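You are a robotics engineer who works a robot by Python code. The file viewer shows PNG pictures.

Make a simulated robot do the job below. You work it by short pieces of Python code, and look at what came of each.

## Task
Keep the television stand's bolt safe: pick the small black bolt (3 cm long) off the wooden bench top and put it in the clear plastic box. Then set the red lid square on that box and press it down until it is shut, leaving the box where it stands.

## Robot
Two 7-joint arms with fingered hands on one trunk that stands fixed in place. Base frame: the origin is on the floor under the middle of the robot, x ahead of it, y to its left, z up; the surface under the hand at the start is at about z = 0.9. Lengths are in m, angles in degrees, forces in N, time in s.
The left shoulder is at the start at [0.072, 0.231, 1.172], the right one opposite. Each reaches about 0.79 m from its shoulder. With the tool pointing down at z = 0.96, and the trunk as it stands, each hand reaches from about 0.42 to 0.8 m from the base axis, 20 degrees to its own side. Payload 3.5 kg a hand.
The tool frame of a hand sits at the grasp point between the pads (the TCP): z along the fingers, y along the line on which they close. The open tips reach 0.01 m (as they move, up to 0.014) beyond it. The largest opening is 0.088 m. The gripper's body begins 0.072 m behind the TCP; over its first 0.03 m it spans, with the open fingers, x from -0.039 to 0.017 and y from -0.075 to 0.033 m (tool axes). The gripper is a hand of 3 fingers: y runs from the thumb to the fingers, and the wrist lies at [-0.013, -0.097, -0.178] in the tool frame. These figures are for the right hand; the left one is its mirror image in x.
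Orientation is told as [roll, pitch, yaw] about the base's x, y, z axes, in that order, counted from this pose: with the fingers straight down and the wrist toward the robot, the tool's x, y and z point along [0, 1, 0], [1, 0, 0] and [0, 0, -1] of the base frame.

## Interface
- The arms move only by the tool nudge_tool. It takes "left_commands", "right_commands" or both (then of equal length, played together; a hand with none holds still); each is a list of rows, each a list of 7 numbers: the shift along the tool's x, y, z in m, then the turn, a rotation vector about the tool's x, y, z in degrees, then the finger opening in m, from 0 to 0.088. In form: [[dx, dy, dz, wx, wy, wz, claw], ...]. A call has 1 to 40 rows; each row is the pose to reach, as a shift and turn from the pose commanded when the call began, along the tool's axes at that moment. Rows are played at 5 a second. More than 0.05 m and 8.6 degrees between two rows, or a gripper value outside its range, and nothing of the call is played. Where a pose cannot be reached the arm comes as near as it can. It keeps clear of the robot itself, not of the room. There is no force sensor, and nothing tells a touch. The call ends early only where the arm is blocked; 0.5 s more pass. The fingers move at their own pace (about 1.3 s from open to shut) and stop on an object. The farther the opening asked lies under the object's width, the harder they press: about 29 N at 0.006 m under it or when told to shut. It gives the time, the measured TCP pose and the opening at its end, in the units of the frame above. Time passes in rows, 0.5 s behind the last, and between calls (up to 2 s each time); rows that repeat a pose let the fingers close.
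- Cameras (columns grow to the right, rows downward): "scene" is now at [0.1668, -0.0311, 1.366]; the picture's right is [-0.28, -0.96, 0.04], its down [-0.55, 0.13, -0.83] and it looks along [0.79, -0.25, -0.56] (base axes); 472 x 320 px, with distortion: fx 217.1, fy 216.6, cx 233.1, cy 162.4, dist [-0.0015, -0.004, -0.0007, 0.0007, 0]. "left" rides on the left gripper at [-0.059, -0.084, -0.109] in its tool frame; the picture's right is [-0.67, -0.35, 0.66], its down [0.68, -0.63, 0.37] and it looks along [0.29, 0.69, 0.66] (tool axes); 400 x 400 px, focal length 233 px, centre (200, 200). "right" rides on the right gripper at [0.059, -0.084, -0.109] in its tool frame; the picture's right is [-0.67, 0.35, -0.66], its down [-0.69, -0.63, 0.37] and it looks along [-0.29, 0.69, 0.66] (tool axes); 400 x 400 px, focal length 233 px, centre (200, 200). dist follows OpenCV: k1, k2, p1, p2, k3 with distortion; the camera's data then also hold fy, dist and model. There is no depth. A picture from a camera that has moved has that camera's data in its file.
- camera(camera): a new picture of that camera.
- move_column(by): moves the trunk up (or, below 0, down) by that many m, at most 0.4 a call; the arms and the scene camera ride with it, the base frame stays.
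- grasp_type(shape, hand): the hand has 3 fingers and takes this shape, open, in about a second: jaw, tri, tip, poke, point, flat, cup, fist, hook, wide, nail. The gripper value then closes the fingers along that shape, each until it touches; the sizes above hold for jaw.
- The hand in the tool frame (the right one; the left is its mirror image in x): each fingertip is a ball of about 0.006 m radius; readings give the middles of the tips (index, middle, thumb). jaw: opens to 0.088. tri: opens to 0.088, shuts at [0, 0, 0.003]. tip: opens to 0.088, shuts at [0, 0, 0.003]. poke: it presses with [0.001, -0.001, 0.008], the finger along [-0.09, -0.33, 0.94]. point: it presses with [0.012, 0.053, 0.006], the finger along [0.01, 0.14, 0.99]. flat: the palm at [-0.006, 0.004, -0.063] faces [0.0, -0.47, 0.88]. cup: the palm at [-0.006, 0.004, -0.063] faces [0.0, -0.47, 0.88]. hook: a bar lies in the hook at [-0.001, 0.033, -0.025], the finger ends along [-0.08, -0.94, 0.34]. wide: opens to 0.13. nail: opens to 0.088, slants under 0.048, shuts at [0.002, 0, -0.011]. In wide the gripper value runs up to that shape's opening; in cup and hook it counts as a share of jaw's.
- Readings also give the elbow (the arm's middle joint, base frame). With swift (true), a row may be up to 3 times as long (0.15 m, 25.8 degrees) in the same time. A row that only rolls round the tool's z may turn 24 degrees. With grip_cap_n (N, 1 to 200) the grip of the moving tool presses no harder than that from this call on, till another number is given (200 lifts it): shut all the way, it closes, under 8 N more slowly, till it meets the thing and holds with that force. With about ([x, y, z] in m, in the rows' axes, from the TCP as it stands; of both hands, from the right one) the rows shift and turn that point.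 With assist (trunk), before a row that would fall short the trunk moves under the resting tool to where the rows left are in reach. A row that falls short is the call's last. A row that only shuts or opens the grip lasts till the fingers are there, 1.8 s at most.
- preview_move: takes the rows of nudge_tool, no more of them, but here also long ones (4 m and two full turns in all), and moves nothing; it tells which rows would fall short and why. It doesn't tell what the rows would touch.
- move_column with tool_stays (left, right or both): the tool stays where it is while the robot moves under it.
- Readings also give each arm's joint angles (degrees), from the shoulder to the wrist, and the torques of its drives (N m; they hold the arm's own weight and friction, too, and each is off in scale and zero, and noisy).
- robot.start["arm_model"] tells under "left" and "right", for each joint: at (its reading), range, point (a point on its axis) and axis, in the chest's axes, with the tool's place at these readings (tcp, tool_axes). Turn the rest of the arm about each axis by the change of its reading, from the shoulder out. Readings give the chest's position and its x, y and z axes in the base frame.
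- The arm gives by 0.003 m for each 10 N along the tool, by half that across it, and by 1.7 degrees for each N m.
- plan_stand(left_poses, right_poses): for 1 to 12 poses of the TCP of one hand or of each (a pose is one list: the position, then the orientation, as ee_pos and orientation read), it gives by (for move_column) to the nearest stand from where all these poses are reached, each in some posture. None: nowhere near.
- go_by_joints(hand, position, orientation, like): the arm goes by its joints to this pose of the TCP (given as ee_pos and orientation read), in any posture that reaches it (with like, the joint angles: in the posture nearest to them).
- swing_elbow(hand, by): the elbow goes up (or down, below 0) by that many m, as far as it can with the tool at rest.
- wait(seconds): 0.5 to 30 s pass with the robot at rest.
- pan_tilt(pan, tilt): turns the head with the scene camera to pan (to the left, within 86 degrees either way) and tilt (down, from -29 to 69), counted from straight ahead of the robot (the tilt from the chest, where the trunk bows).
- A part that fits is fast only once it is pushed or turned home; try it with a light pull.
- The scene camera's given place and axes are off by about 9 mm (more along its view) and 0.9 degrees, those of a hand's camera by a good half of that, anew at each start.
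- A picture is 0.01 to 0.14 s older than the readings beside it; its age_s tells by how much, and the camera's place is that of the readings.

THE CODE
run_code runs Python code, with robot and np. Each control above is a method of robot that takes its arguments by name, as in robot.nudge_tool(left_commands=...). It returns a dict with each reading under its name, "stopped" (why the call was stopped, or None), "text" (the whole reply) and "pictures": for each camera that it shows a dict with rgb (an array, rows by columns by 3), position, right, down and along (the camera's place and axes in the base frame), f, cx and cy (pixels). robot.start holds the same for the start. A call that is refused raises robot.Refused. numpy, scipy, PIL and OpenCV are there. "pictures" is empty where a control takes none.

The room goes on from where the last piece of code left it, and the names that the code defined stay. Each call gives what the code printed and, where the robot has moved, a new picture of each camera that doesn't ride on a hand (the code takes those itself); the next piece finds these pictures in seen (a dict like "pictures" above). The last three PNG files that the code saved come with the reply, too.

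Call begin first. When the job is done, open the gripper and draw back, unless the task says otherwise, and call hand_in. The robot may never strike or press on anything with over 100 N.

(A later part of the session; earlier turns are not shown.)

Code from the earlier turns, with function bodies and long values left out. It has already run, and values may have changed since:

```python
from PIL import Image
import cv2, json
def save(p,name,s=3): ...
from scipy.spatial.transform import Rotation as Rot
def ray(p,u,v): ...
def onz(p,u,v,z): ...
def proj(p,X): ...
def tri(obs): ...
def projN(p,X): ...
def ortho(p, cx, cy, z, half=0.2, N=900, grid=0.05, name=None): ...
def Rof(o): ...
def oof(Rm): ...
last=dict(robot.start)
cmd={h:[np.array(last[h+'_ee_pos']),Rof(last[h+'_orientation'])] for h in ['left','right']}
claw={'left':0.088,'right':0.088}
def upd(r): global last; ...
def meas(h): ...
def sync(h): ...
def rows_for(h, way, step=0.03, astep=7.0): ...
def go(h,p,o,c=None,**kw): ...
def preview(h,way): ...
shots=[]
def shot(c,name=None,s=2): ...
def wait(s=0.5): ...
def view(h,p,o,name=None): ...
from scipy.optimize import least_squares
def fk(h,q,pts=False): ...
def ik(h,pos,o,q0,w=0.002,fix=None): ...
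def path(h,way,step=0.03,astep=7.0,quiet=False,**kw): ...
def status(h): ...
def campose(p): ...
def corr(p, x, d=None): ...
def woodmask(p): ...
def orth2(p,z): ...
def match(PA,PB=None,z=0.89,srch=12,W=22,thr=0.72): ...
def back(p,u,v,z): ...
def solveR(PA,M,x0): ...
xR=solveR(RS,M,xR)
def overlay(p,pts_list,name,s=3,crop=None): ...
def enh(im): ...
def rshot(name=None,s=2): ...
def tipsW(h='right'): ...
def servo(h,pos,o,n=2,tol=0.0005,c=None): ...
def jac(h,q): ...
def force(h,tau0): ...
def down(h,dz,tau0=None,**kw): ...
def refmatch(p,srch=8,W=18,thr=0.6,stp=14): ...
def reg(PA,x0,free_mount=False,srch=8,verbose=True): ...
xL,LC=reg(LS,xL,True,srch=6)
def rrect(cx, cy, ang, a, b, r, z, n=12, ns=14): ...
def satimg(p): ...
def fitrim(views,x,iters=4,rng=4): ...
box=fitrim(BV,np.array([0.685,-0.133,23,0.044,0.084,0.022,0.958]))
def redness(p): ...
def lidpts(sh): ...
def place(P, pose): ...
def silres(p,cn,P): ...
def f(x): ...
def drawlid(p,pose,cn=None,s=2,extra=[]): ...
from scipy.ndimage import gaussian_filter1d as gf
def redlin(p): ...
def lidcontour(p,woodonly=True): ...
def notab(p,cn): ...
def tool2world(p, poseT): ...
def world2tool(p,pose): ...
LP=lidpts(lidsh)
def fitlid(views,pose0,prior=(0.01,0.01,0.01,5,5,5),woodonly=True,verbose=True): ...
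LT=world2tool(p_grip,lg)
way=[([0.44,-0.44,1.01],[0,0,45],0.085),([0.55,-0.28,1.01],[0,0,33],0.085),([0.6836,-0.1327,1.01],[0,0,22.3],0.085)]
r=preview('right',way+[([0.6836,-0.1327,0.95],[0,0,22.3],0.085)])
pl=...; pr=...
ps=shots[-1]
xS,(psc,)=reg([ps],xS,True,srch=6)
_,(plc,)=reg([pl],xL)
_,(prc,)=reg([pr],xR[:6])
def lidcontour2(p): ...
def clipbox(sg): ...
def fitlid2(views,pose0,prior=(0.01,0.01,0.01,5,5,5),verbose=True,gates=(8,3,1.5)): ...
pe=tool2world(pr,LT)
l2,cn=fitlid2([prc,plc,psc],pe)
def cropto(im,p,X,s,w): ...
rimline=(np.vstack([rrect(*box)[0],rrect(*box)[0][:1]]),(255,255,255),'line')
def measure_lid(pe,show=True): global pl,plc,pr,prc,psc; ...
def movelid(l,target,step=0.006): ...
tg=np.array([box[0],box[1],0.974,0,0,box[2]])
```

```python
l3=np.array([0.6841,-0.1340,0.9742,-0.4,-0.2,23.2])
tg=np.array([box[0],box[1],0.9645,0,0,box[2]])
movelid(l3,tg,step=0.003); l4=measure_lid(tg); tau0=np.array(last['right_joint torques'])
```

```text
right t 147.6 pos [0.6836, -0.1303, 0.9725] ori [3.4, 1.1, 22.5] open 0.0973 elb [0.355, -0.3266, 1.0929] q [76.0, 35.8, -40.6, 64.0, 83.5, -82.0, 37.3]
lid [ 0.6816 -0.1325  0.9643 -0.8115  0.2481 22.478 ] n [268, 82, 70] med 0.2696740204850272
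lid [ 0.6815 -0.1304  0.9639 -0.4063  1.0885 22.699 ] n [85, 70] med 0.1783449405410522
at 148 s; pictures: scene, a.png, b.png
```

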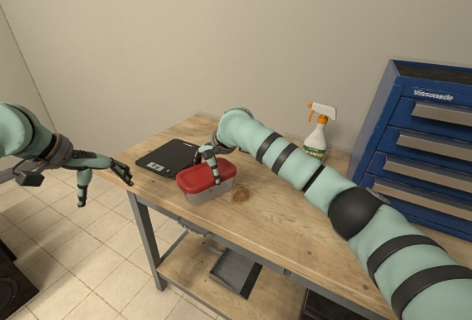

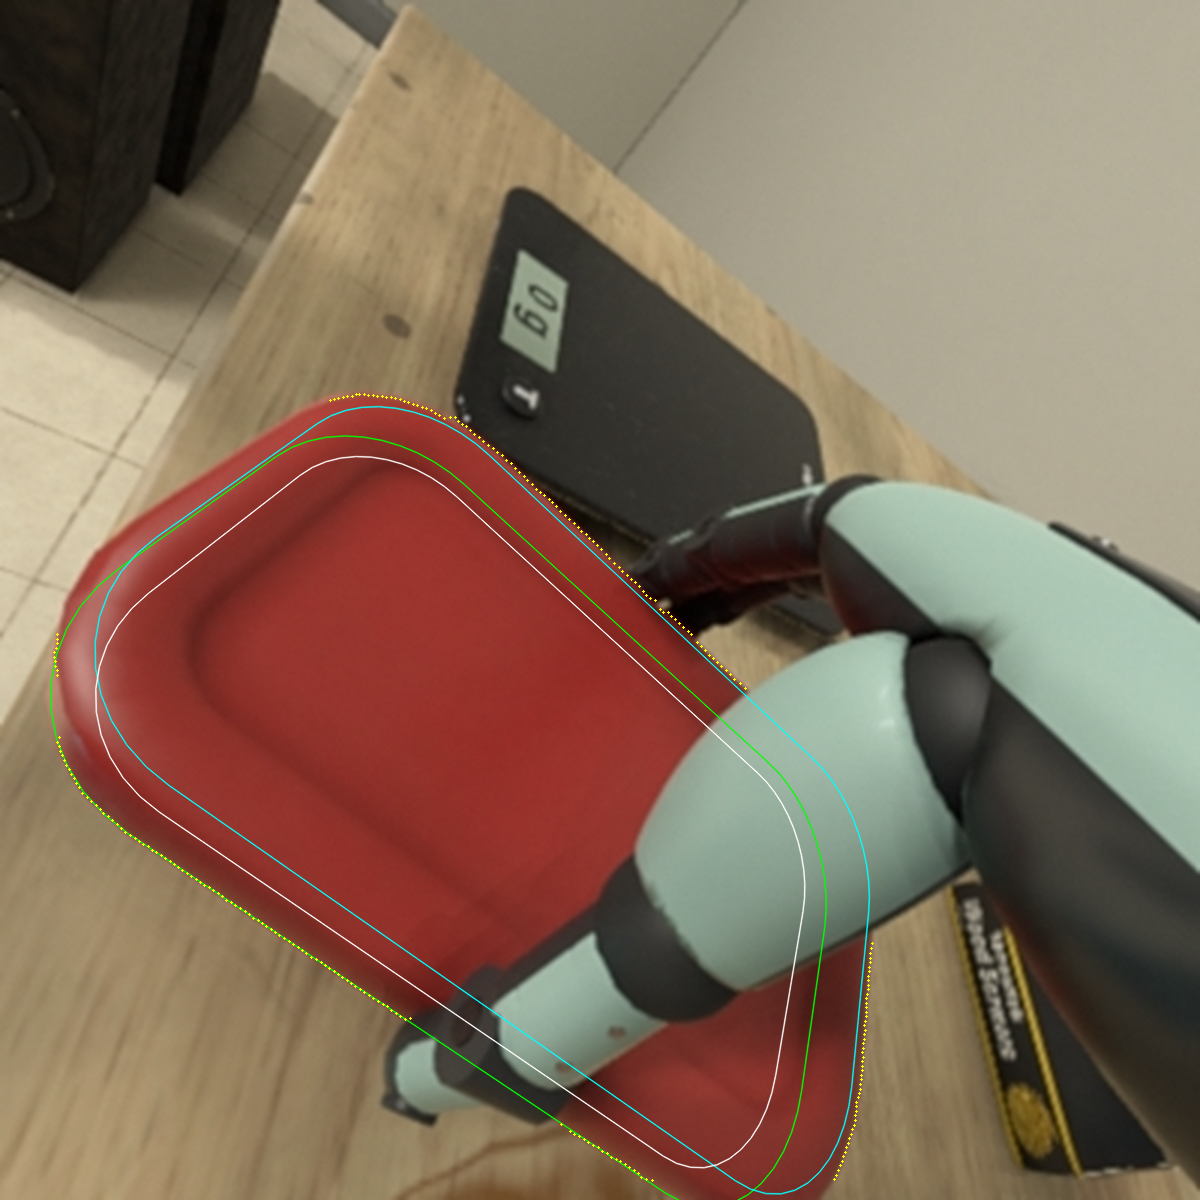

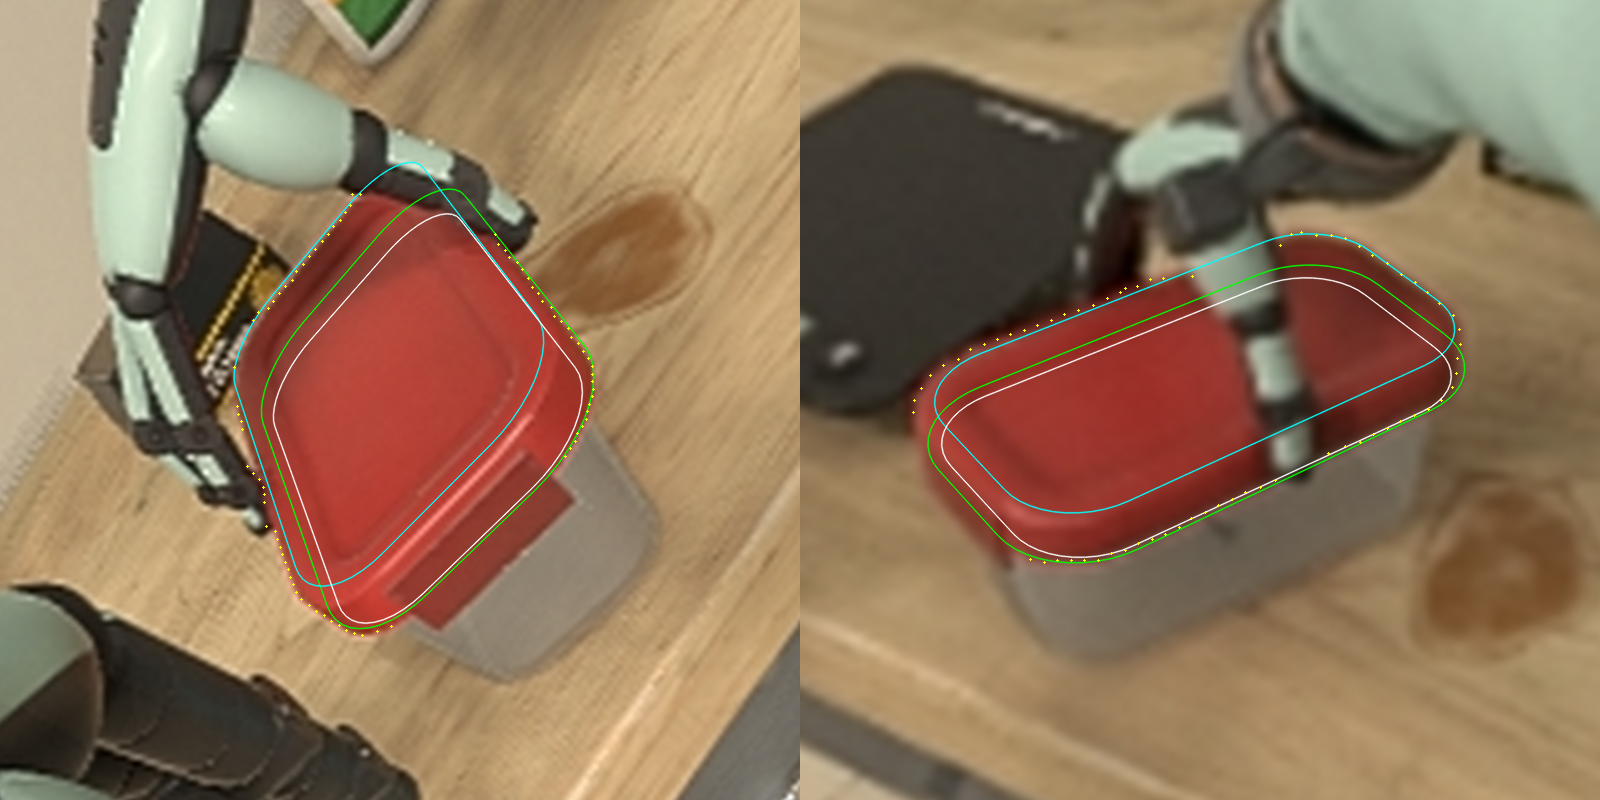

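```python
l4=np.array([0.6818,-0.1316,0.9642,-0.5,0.4,22.65])
tg=np.array([box[0],box[1],0.963,0,0,box[2]])
movelid(l4,tg,step=0.001); status('right'); l5=measure_lid(tg); print(force('right',tau0))
```

```text
right t 149.0 pos [0.683, -0.1329, 0.9732] ori [3.8, 0.8, 22.4] open 0.0966 elb [0.3526, -0.3257, 1.0888] q [75.7, 36.0, -40.3, 64.0, 83.7, -81.6, 36.7]
right t 149.5 pos [0.683, -0.1329, 0.9733] ori [3.8, 0.8, 22.4] open 0.0965 elb [0.3526, -0.3257, 1.0888] q [75.7, 36.0, -40.3, 64.0, 83.7, -81.6, 36.7]
lid [ 0.6826 -0.1343  0.9638  0.3323 -0.1322 22.7782] n [273, 87, 68] med 0.24497602249745398
lid [ 0.682  -0.1326  0.9635  0.7371  0.9066 23.0309] n [86, 69] med 0.1620779227662723
[-0.4079 -0.5312  0.1766]
at 149 s; pictures: scene, a.png, b.png
```

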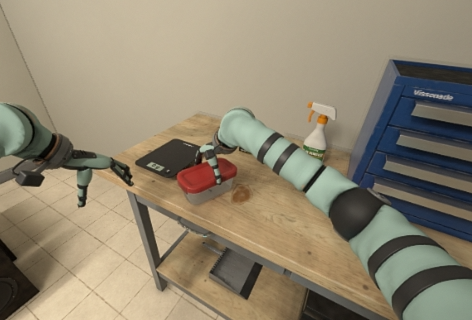

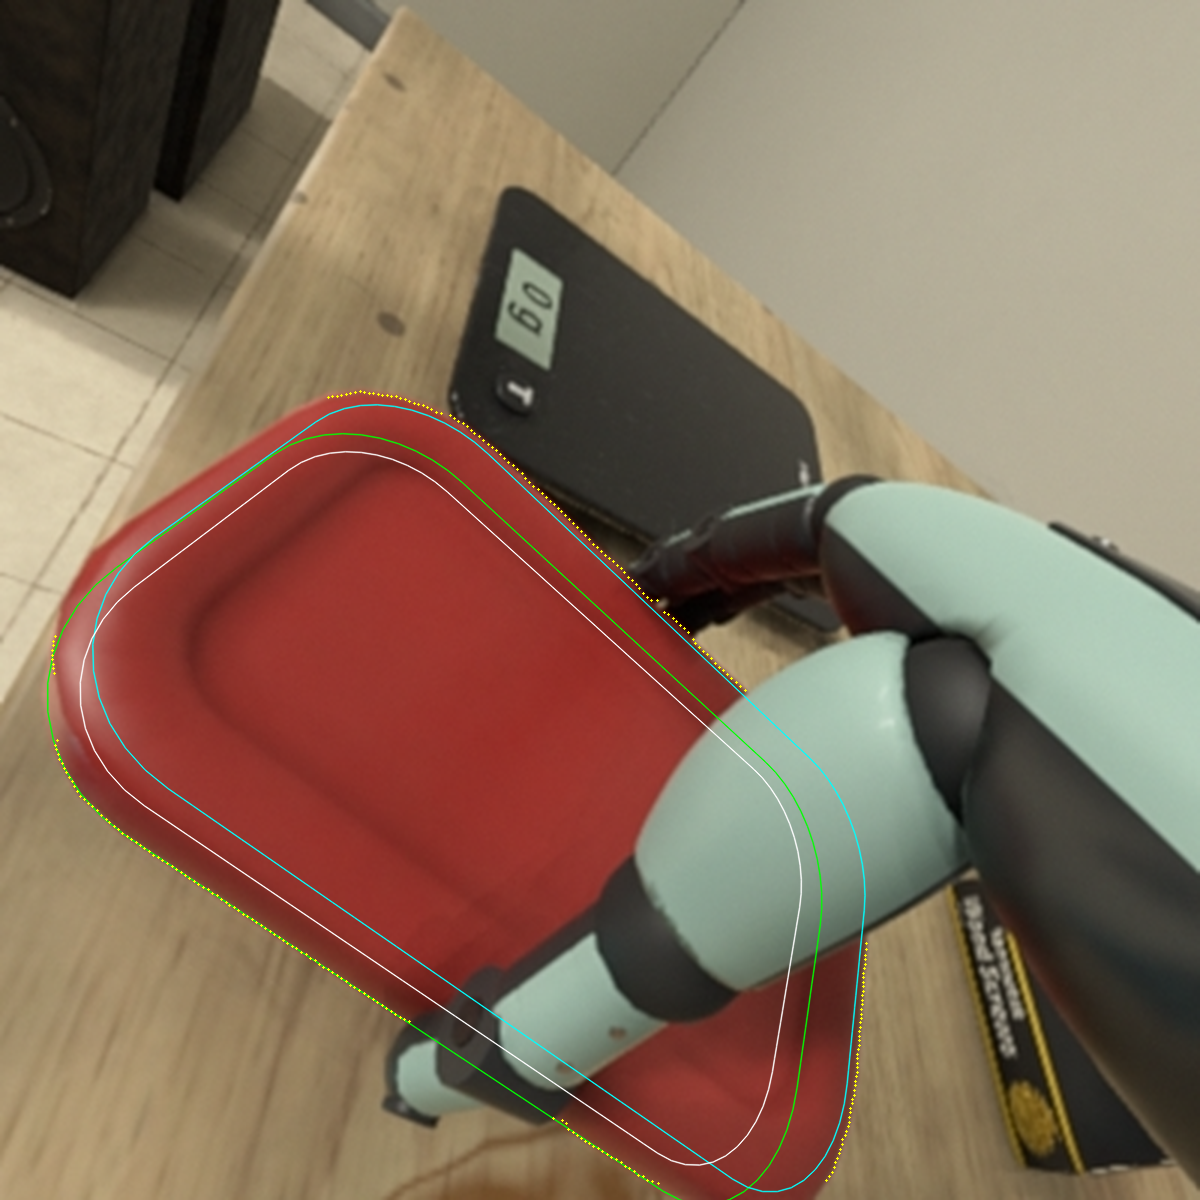

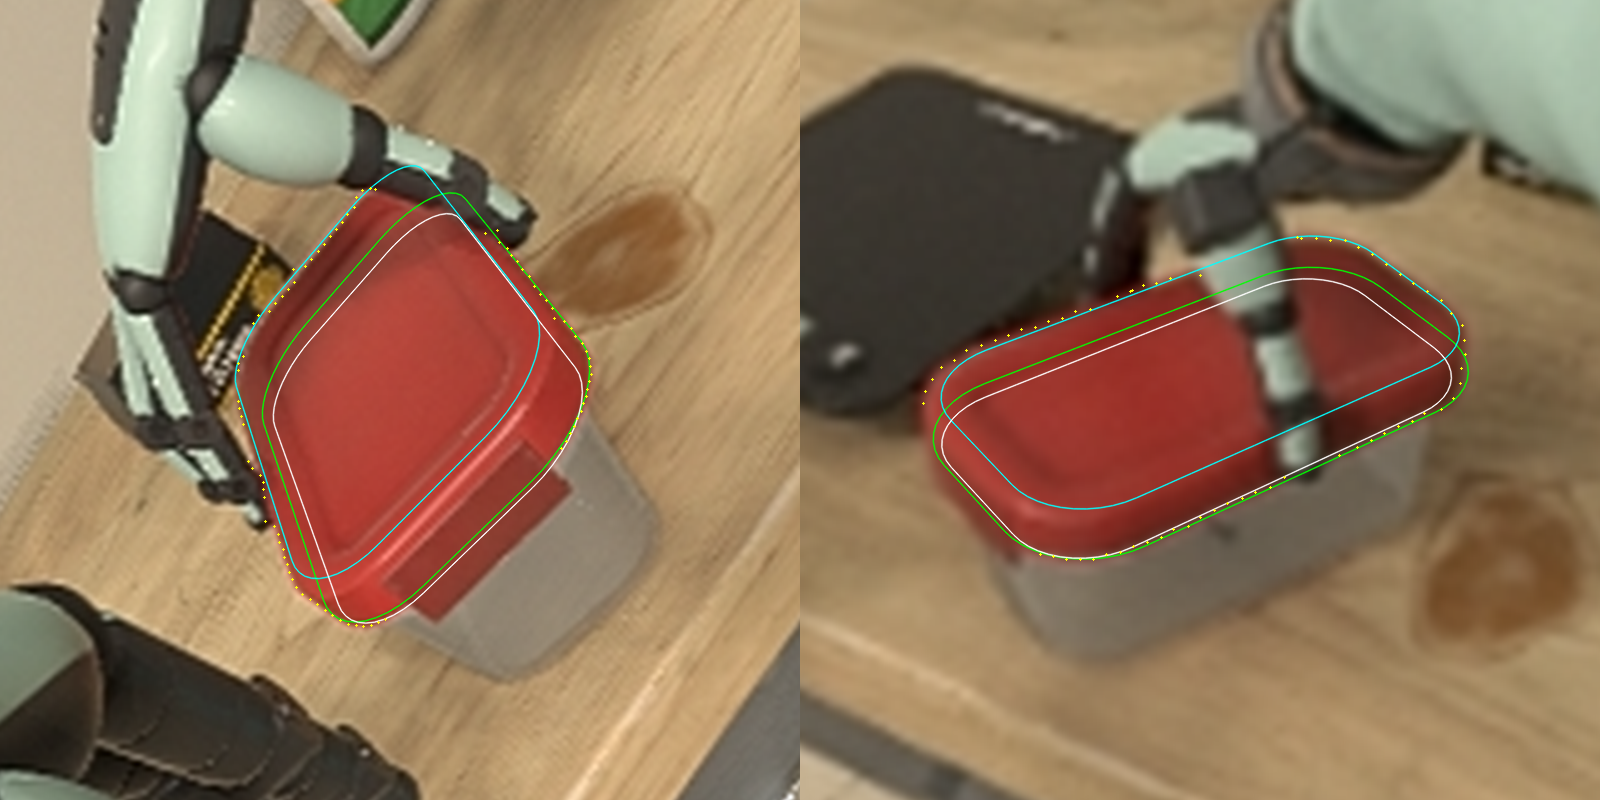

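```python
tau0=np.array(last['right_joint torques'])
path('right',[(cmd['right'][0]+[0.001,0.0005,-0.001],cmd['right'][1],claw['right'])]*2)
for i in range(3): down('right',0.002,tau0)
tg[2]=0.957; l6=measure_lid(tg)
```

```text
right t 150.1 pos [0.6834, -0.133, 0.9713] ori [3.9, 0.8, 22.4] open 0.0965 elb [0.3545, -0.325, 1.0885] q [75.8, 35.7, -40.3, 63.2, 83.5, -81.1, 36.1]
cmd z 0.9683 pos [0.6847, -0.1325, 0.9697] [3.8, 0.5, 22.4] op 0.0965 F [0.7 1.1 3.8] tipz [0.9695 0.968  0.9709]
cmd z 0.9663 pos [0.6839, -0.1328, 0.9701] [3.8, 0.2, 22.4] op 0.0965 F [-1.8 -0.1  6.9] tipz [0.9702 0.9687 0.9711]
cmd z 0.9643 pos [0.6851, -0.132, 0.9684] [3.8, 0.0, 22.5] op 0.0966 F [-0.4  0.5  8.4] tipz [0.9687 0.9672 0.9692]
lid [ 0.6834 -0.1346  0.9618 -0.2494 -3.0827 23.0038] n [233, 76, 65] med 0.3033339818343137
lid [ 0.6842 -0.1323  0.9614 -0.1009 -1.8522 23.5521] n [85, 65] med 0.1265110444877774
at 152 s; pictures: scene, a.png, b.png
```

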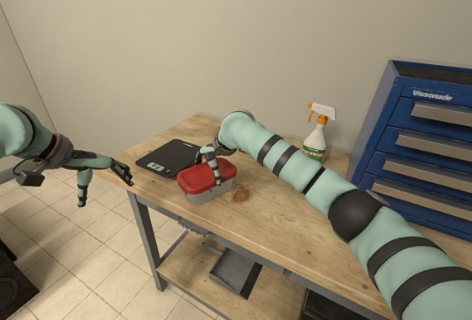

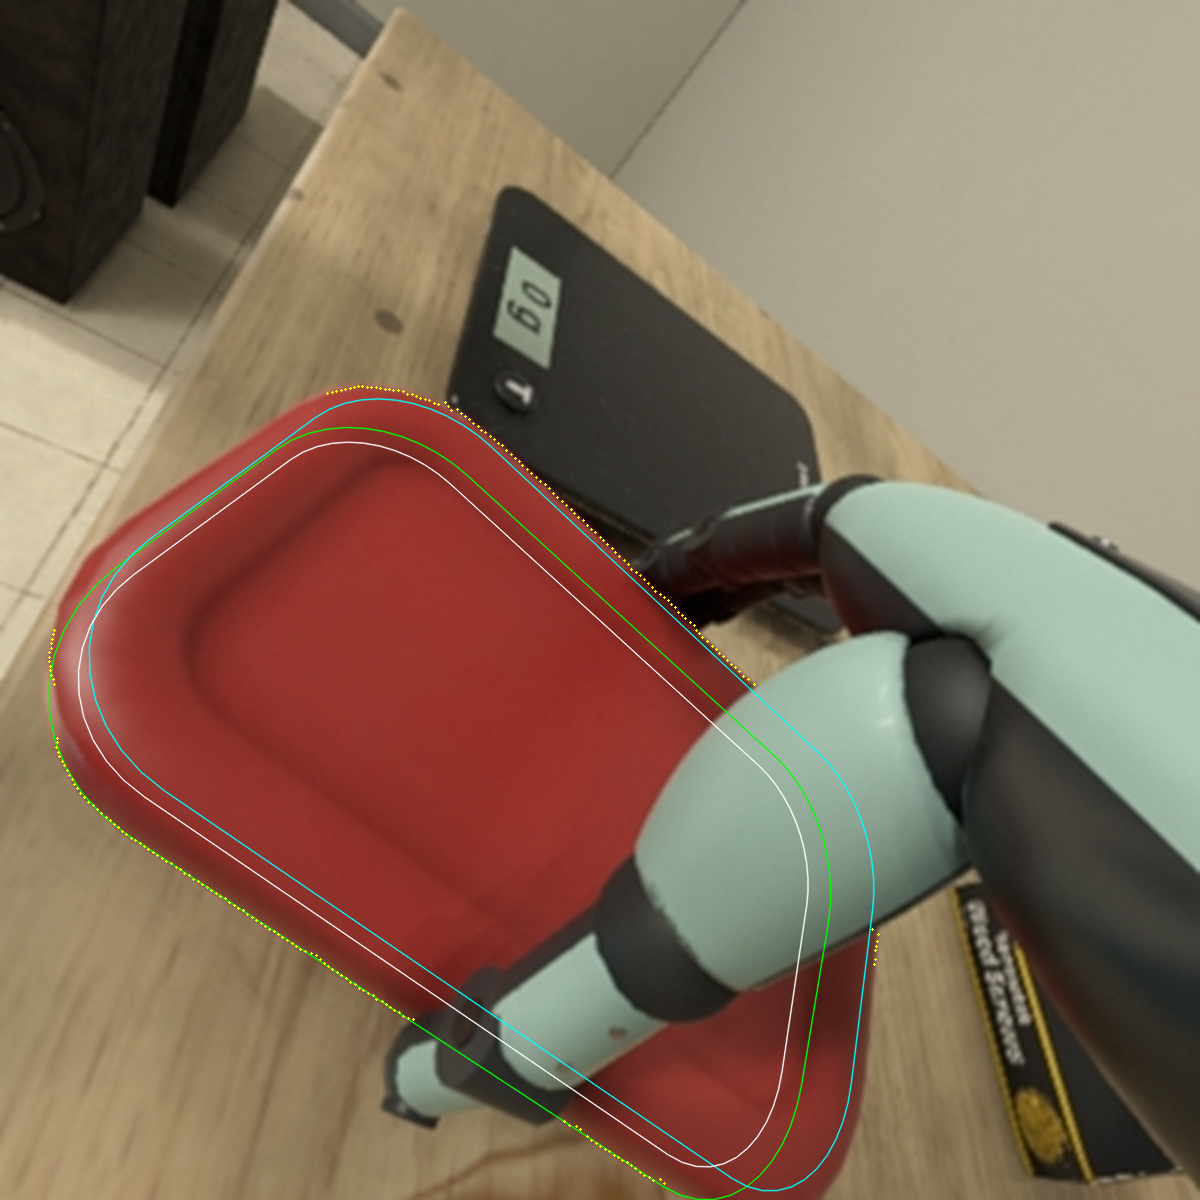

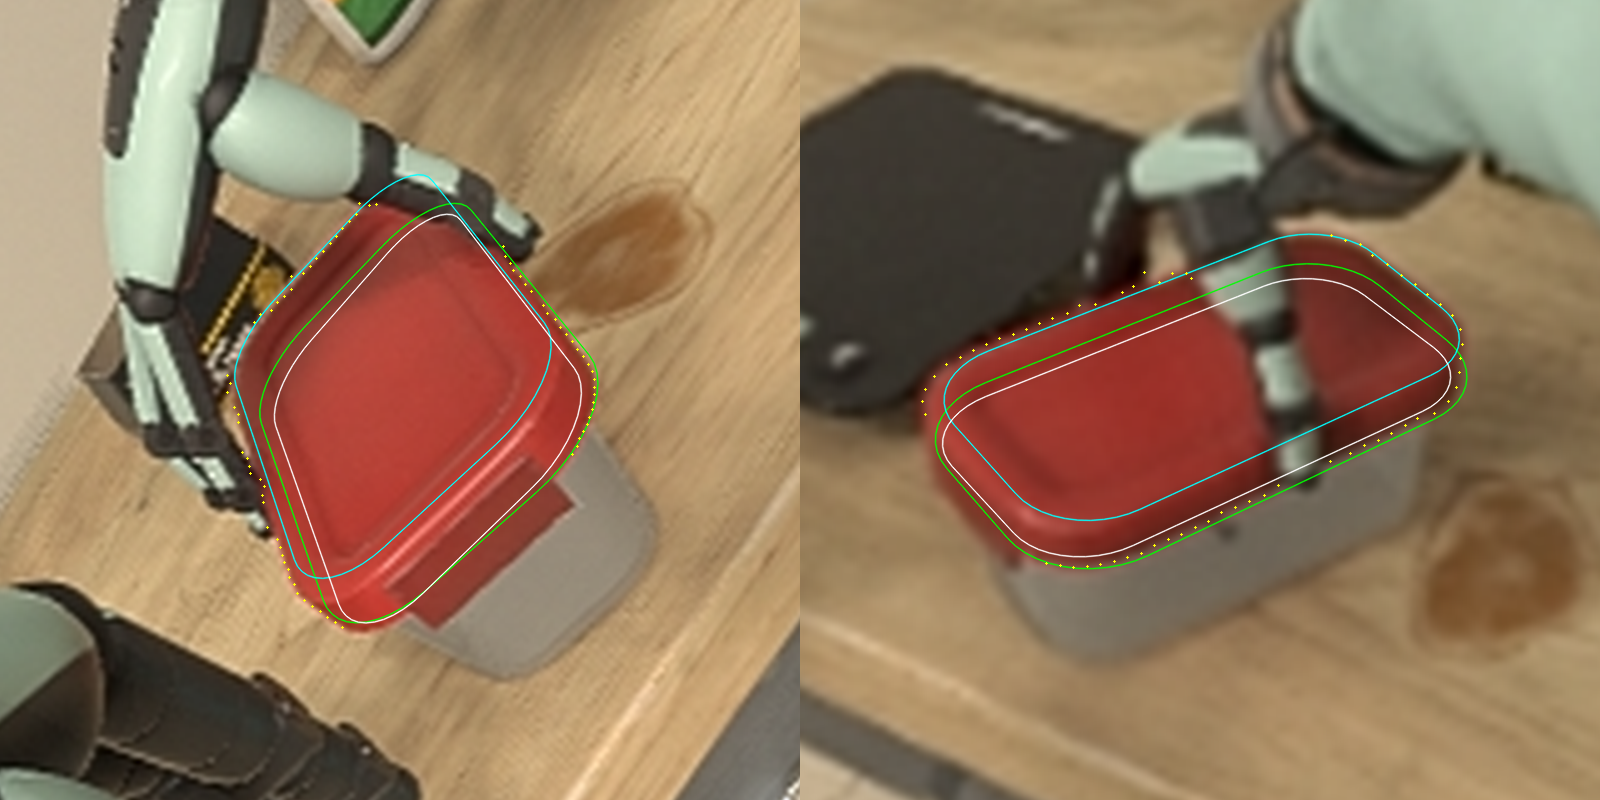

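```python
ex=np.array([np.cos(np.radians(box[2])),np.sin(np.radians(box[2])),0]); ey=np.array([-ex[1],ex[0],0])
def inbox(l): d=l[:3]-np.r_[box[:2],0]; return np.round([d@ex*1000,d@ey*1000,l[2]*1000,l[3],l[4],l[5]-box[2]],2)
down('right',-0.0055,tau0)
l7=measure_lid(l6,show=False); print(inbox(l7))
path('right',[(cmd['right'][0]+ex*0.0015,cmd['right'][1],claw['right'])]*2); print(force('right',tau0))
l7=measure_lid(l7); print(inbox(l7))
```

```text
cmd z 0.9698 pos [0.6848, -0.1333, 0.9714] [3.8, 0.5, 22.4] op 0.0955 F [-1.6 -0.2  0.1] tipz [0.9711 0.9696 0.9732]
lid [ 0.6844 -0.1361  0.9626 -2.8949 -0.5756 22.669 ] n [277, 89, 68] med 0.26622301705161533
lid [ 0.6847 -0.1343  0.9621 -2.5548 -0.0003 23.0765] n [92, 69] med 0.13415847592750652
[ -0.57  -3.39 962.56  -2.89  -0.58  -0.08]
right t 153.2 pos [0.6872, -0.133, 0.9711] ori [3.8, 0.5, 22.4] open 0.0953 elb [0.3558, -0.3196, 1.0901] q [75.9, 35.4, -40.2, 62.6, 83.3, -80.9, 35.6]
[-0.7982 -0.5064  0.095 ]
lid [ 0.6859 -0.1337  0.9633 -3.0884 -0.5502 22.0422] n [276, 74, 69] med 0.26240054071752184
lid [ 0.6856 -0.1327  0.9618 -2.3894  0.5171 22.421 ] n [91, 69] med 0.16136216570131268
[  1.7   -1.81 963.29  -3.09  -0.55  -0.71]
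at 153 s; pictures: scene, a.png, b.png
```

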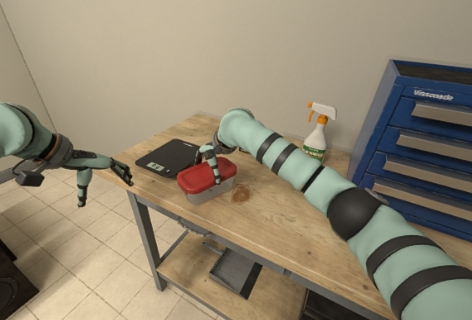

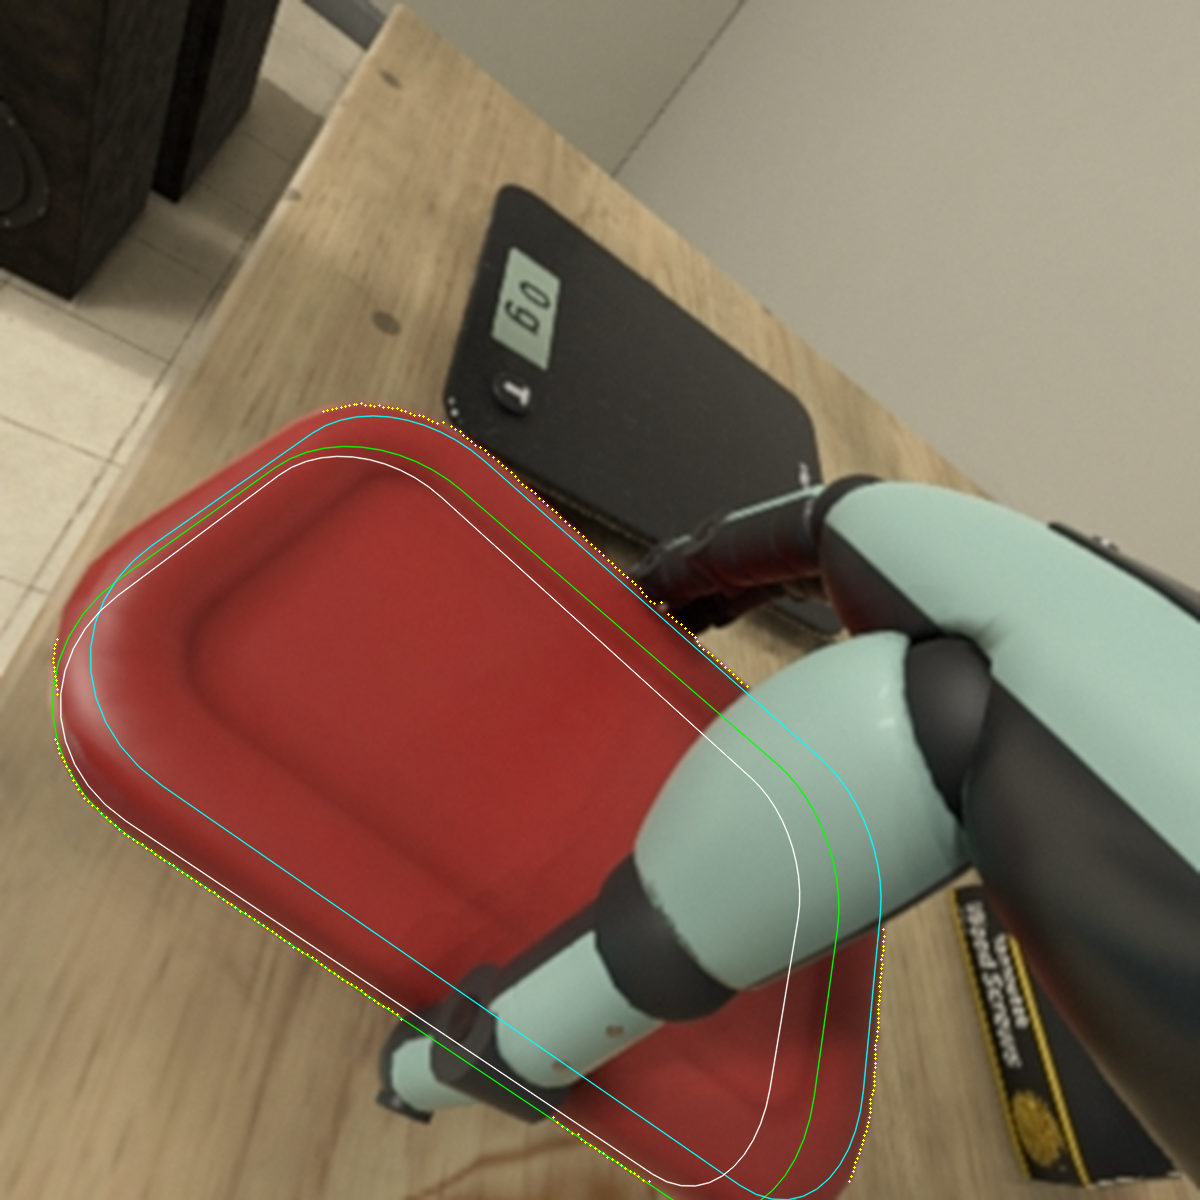

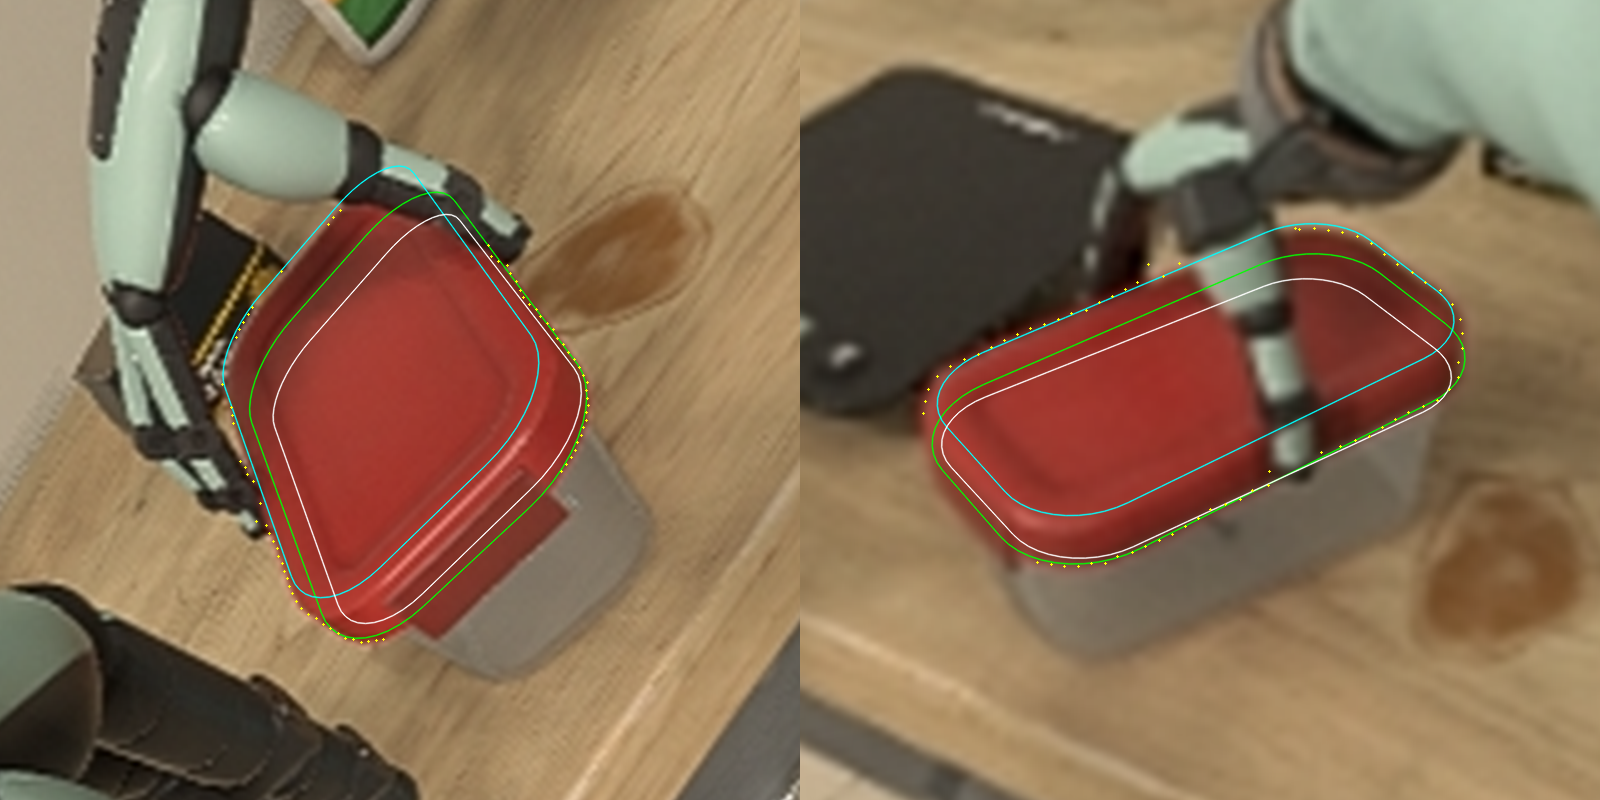

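```python
l=l7
for i in range(3):
    down('right',0.002,tau0)
    l=measure_lid(l-[0,0,0.001,0,0,0],show=(i==2)); print(inbox(l))
```

```text
cmd z 0.9678 pos [0.6863, -0.1325, 0.9676] [3.8, 0.5, 22.4] op 0.0954 F [ 2.4  1.3 -0.7] tipz [0.9664 0.9658 0.9686]
lid [ 0.6859 -0.1349  0.9594 -3.3428 -0.5051 22.9492] n [276, 83, 65] med 0.2348936608248664
lid [ 0.6856 -0.1329  0.959  -2.8242  0.3119 23.4147] n [88, 65] med 0.13219533646964976
[  1.28  -2.85 959.39  -3.34  -0.51   0.2 ]
cmd z 0.9658 pos [0.6851, -0.1325, 0.9659] [3.8, 0.5, 22.3] op 0.0953 F [-0.3 -0.6  0.6] tipz [0.9647 0.9641 0.9669]
lid [ 0.6845 -0.1363  0.9581 -3.2513 -0.4295 22.8923] n [279, 63, 65] med 0.2632940847021814
lid [ 0.685  -0.1335  0.9569 -2.64    0.3793 23.4205] n [83, 66] med 0.12099515447812337
[ -0.64  -3.63 958.1   -3.25  -0.43   0.14]
cmd z 0.9638 pos [0.6856, -0.1309, 0.9632] [3.8, 0.5, 22.4] op 0.0953 F [-0.4 -0.7  0.8] tipz [0.962  0.9614 0.9642]
lid [ 0.686  -0.1341  0.9558 -2.1135 -0.5136 22.8014] n [274, 80, 65] med 0.23316585897148379
lid [ 0.6854 -0.1328  0.9549 -1.4393  0.5074 23.3278] n [83, 66] med 0.13215096164199736
[  1.66  -2.18 955.83  -2.11  -0.51   0.05]
at 155 s; pictures: scene, a.png, b.png
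```

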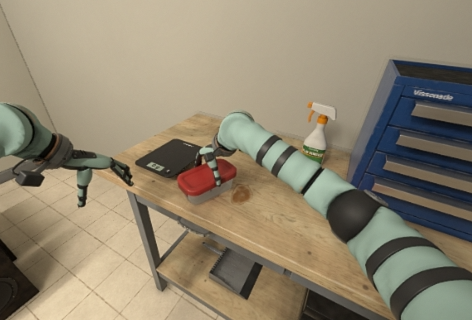

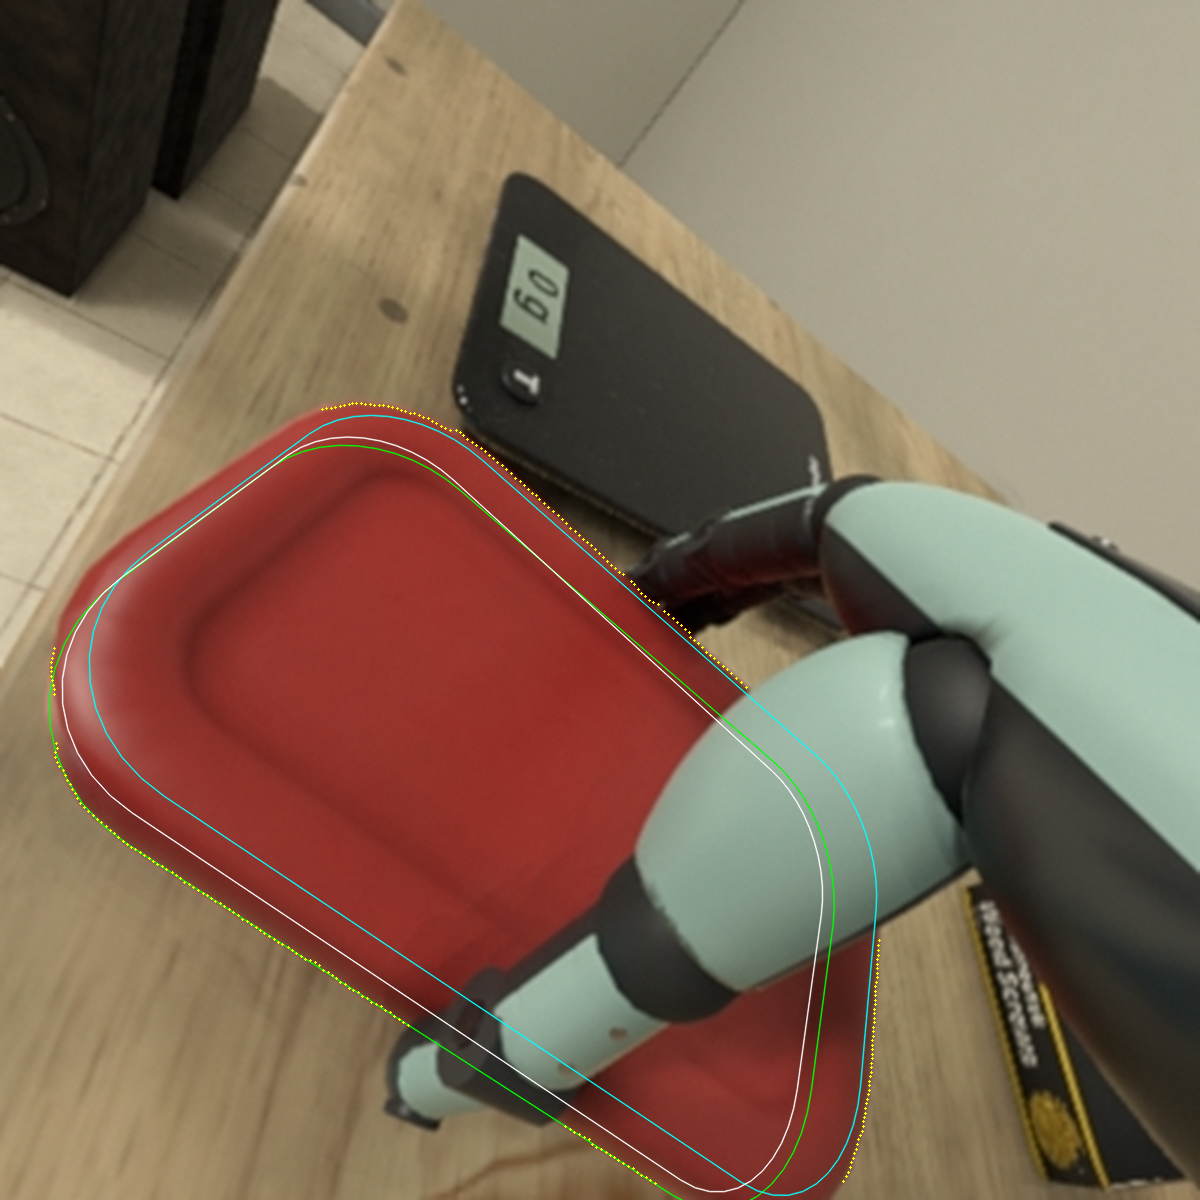

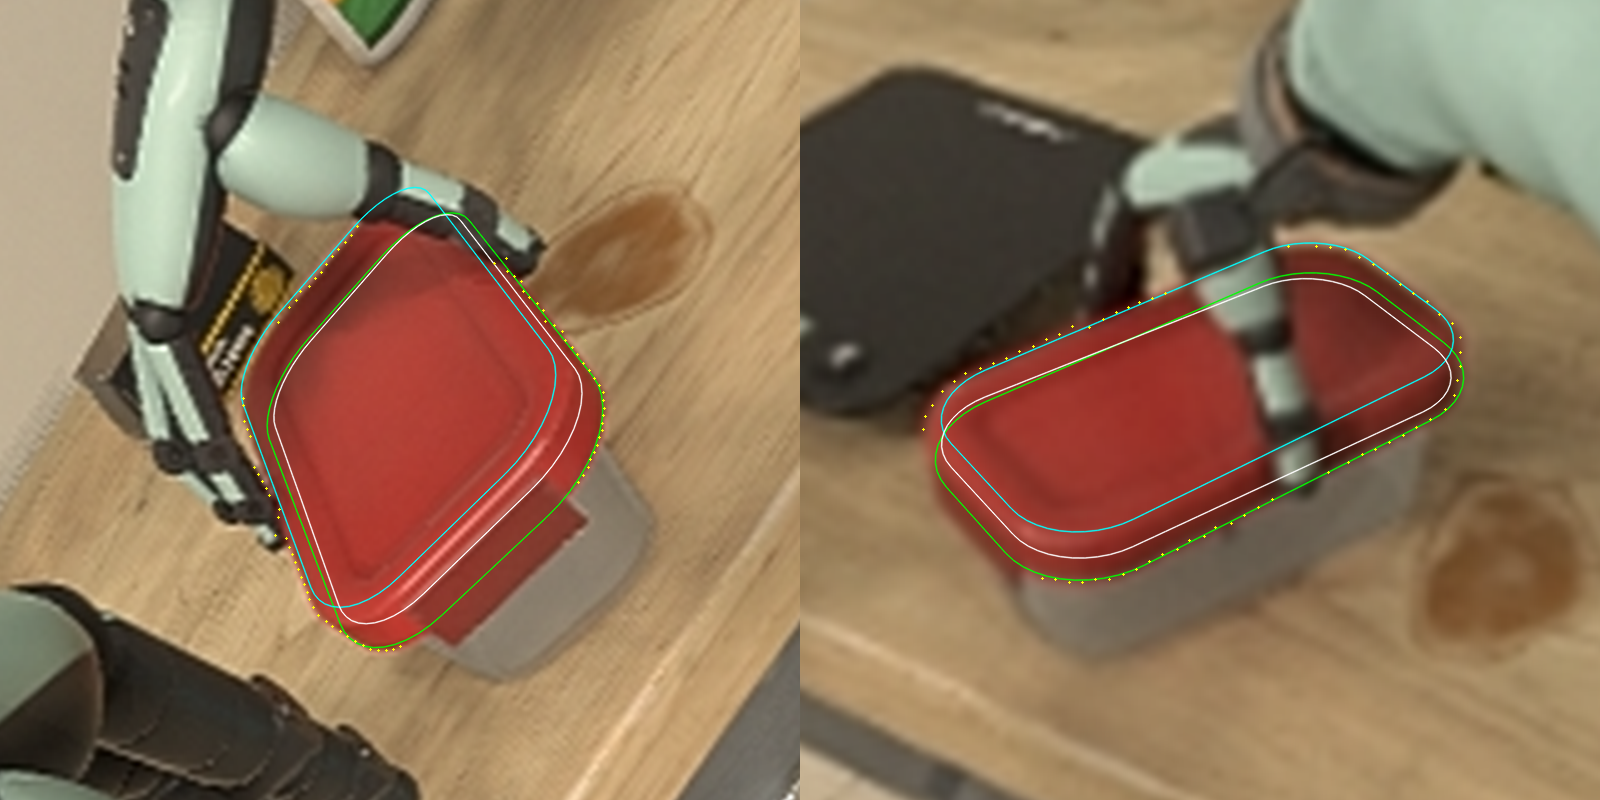

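```python
for i in range(3):
    down('right',0.002,tau0)
    l=measure_lid(l-[0,0,0.001,0,0,0],show=True); print(inbox(l))
    if force('right',tau0)[2]>5: break
```

```text
cmd z 0.9618 pos [0.6866, -0.1316, 0.9603] [3.8, 0.6, 22.4] op 0.0953 F [ 0.1 -0.1  0.3] tipz [0.959  0.9584 0.9614]
lid [ 0.6849 -0.1342  0.9531 -0.0619 -0.017  23.0593] n [275, 89, 66] med 0.2700195401354577
lid [ 0.6853 -0.1328  0.9529  0.1965  0.5296 23.2568] n [90, 66] med 0.13500000503248089
[  0.57  -1.89 953.13  -0.06  -0.02   0.31]
cmd z 0.9598 pos [0.6867, -0.1328, 0.9617] [3.8, 0.4, 22.4] op 0.0951 F [ 0.5 -0.9  2.8] tipz [0.9606 0.96   0.9626]
lid [ 0.6846 -0.1346  0.9532 -0.057  -0.5788 22.9313] n [277, 85, 69] med 0.2793701738922625
lid [ 0.6851 -0.1324  0.9524  0.4063 -0.0155 23.1561] n [91, 69] med 0.1262627876823359
[  0.2   -2.13 953.16  -0.06  -0.58   0.18]
cmd z 0.9578 pos [0.6857, -0.1309, 0.9598] [3.7, 0.4, 22.3] op 0.0952 F [-1.6 -2.9  5.5] tipz [0.9587 0.9581 0.9607]
lid [ 0.6856 -0.1325  0.9524  0.0689 -0.7921 22.9789] n [275, 90, 68] med 0.21187613165696462
lid [ 0.6852 -0.132   0.9522  0.3676 -0.1995 23.1596] n [90, 67] med 0.11309966256598614
[  1.86  -0.52 952.41   0.07  -0.79   0.23]
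at 156 s; pictures: scene, a.png, b.png
```

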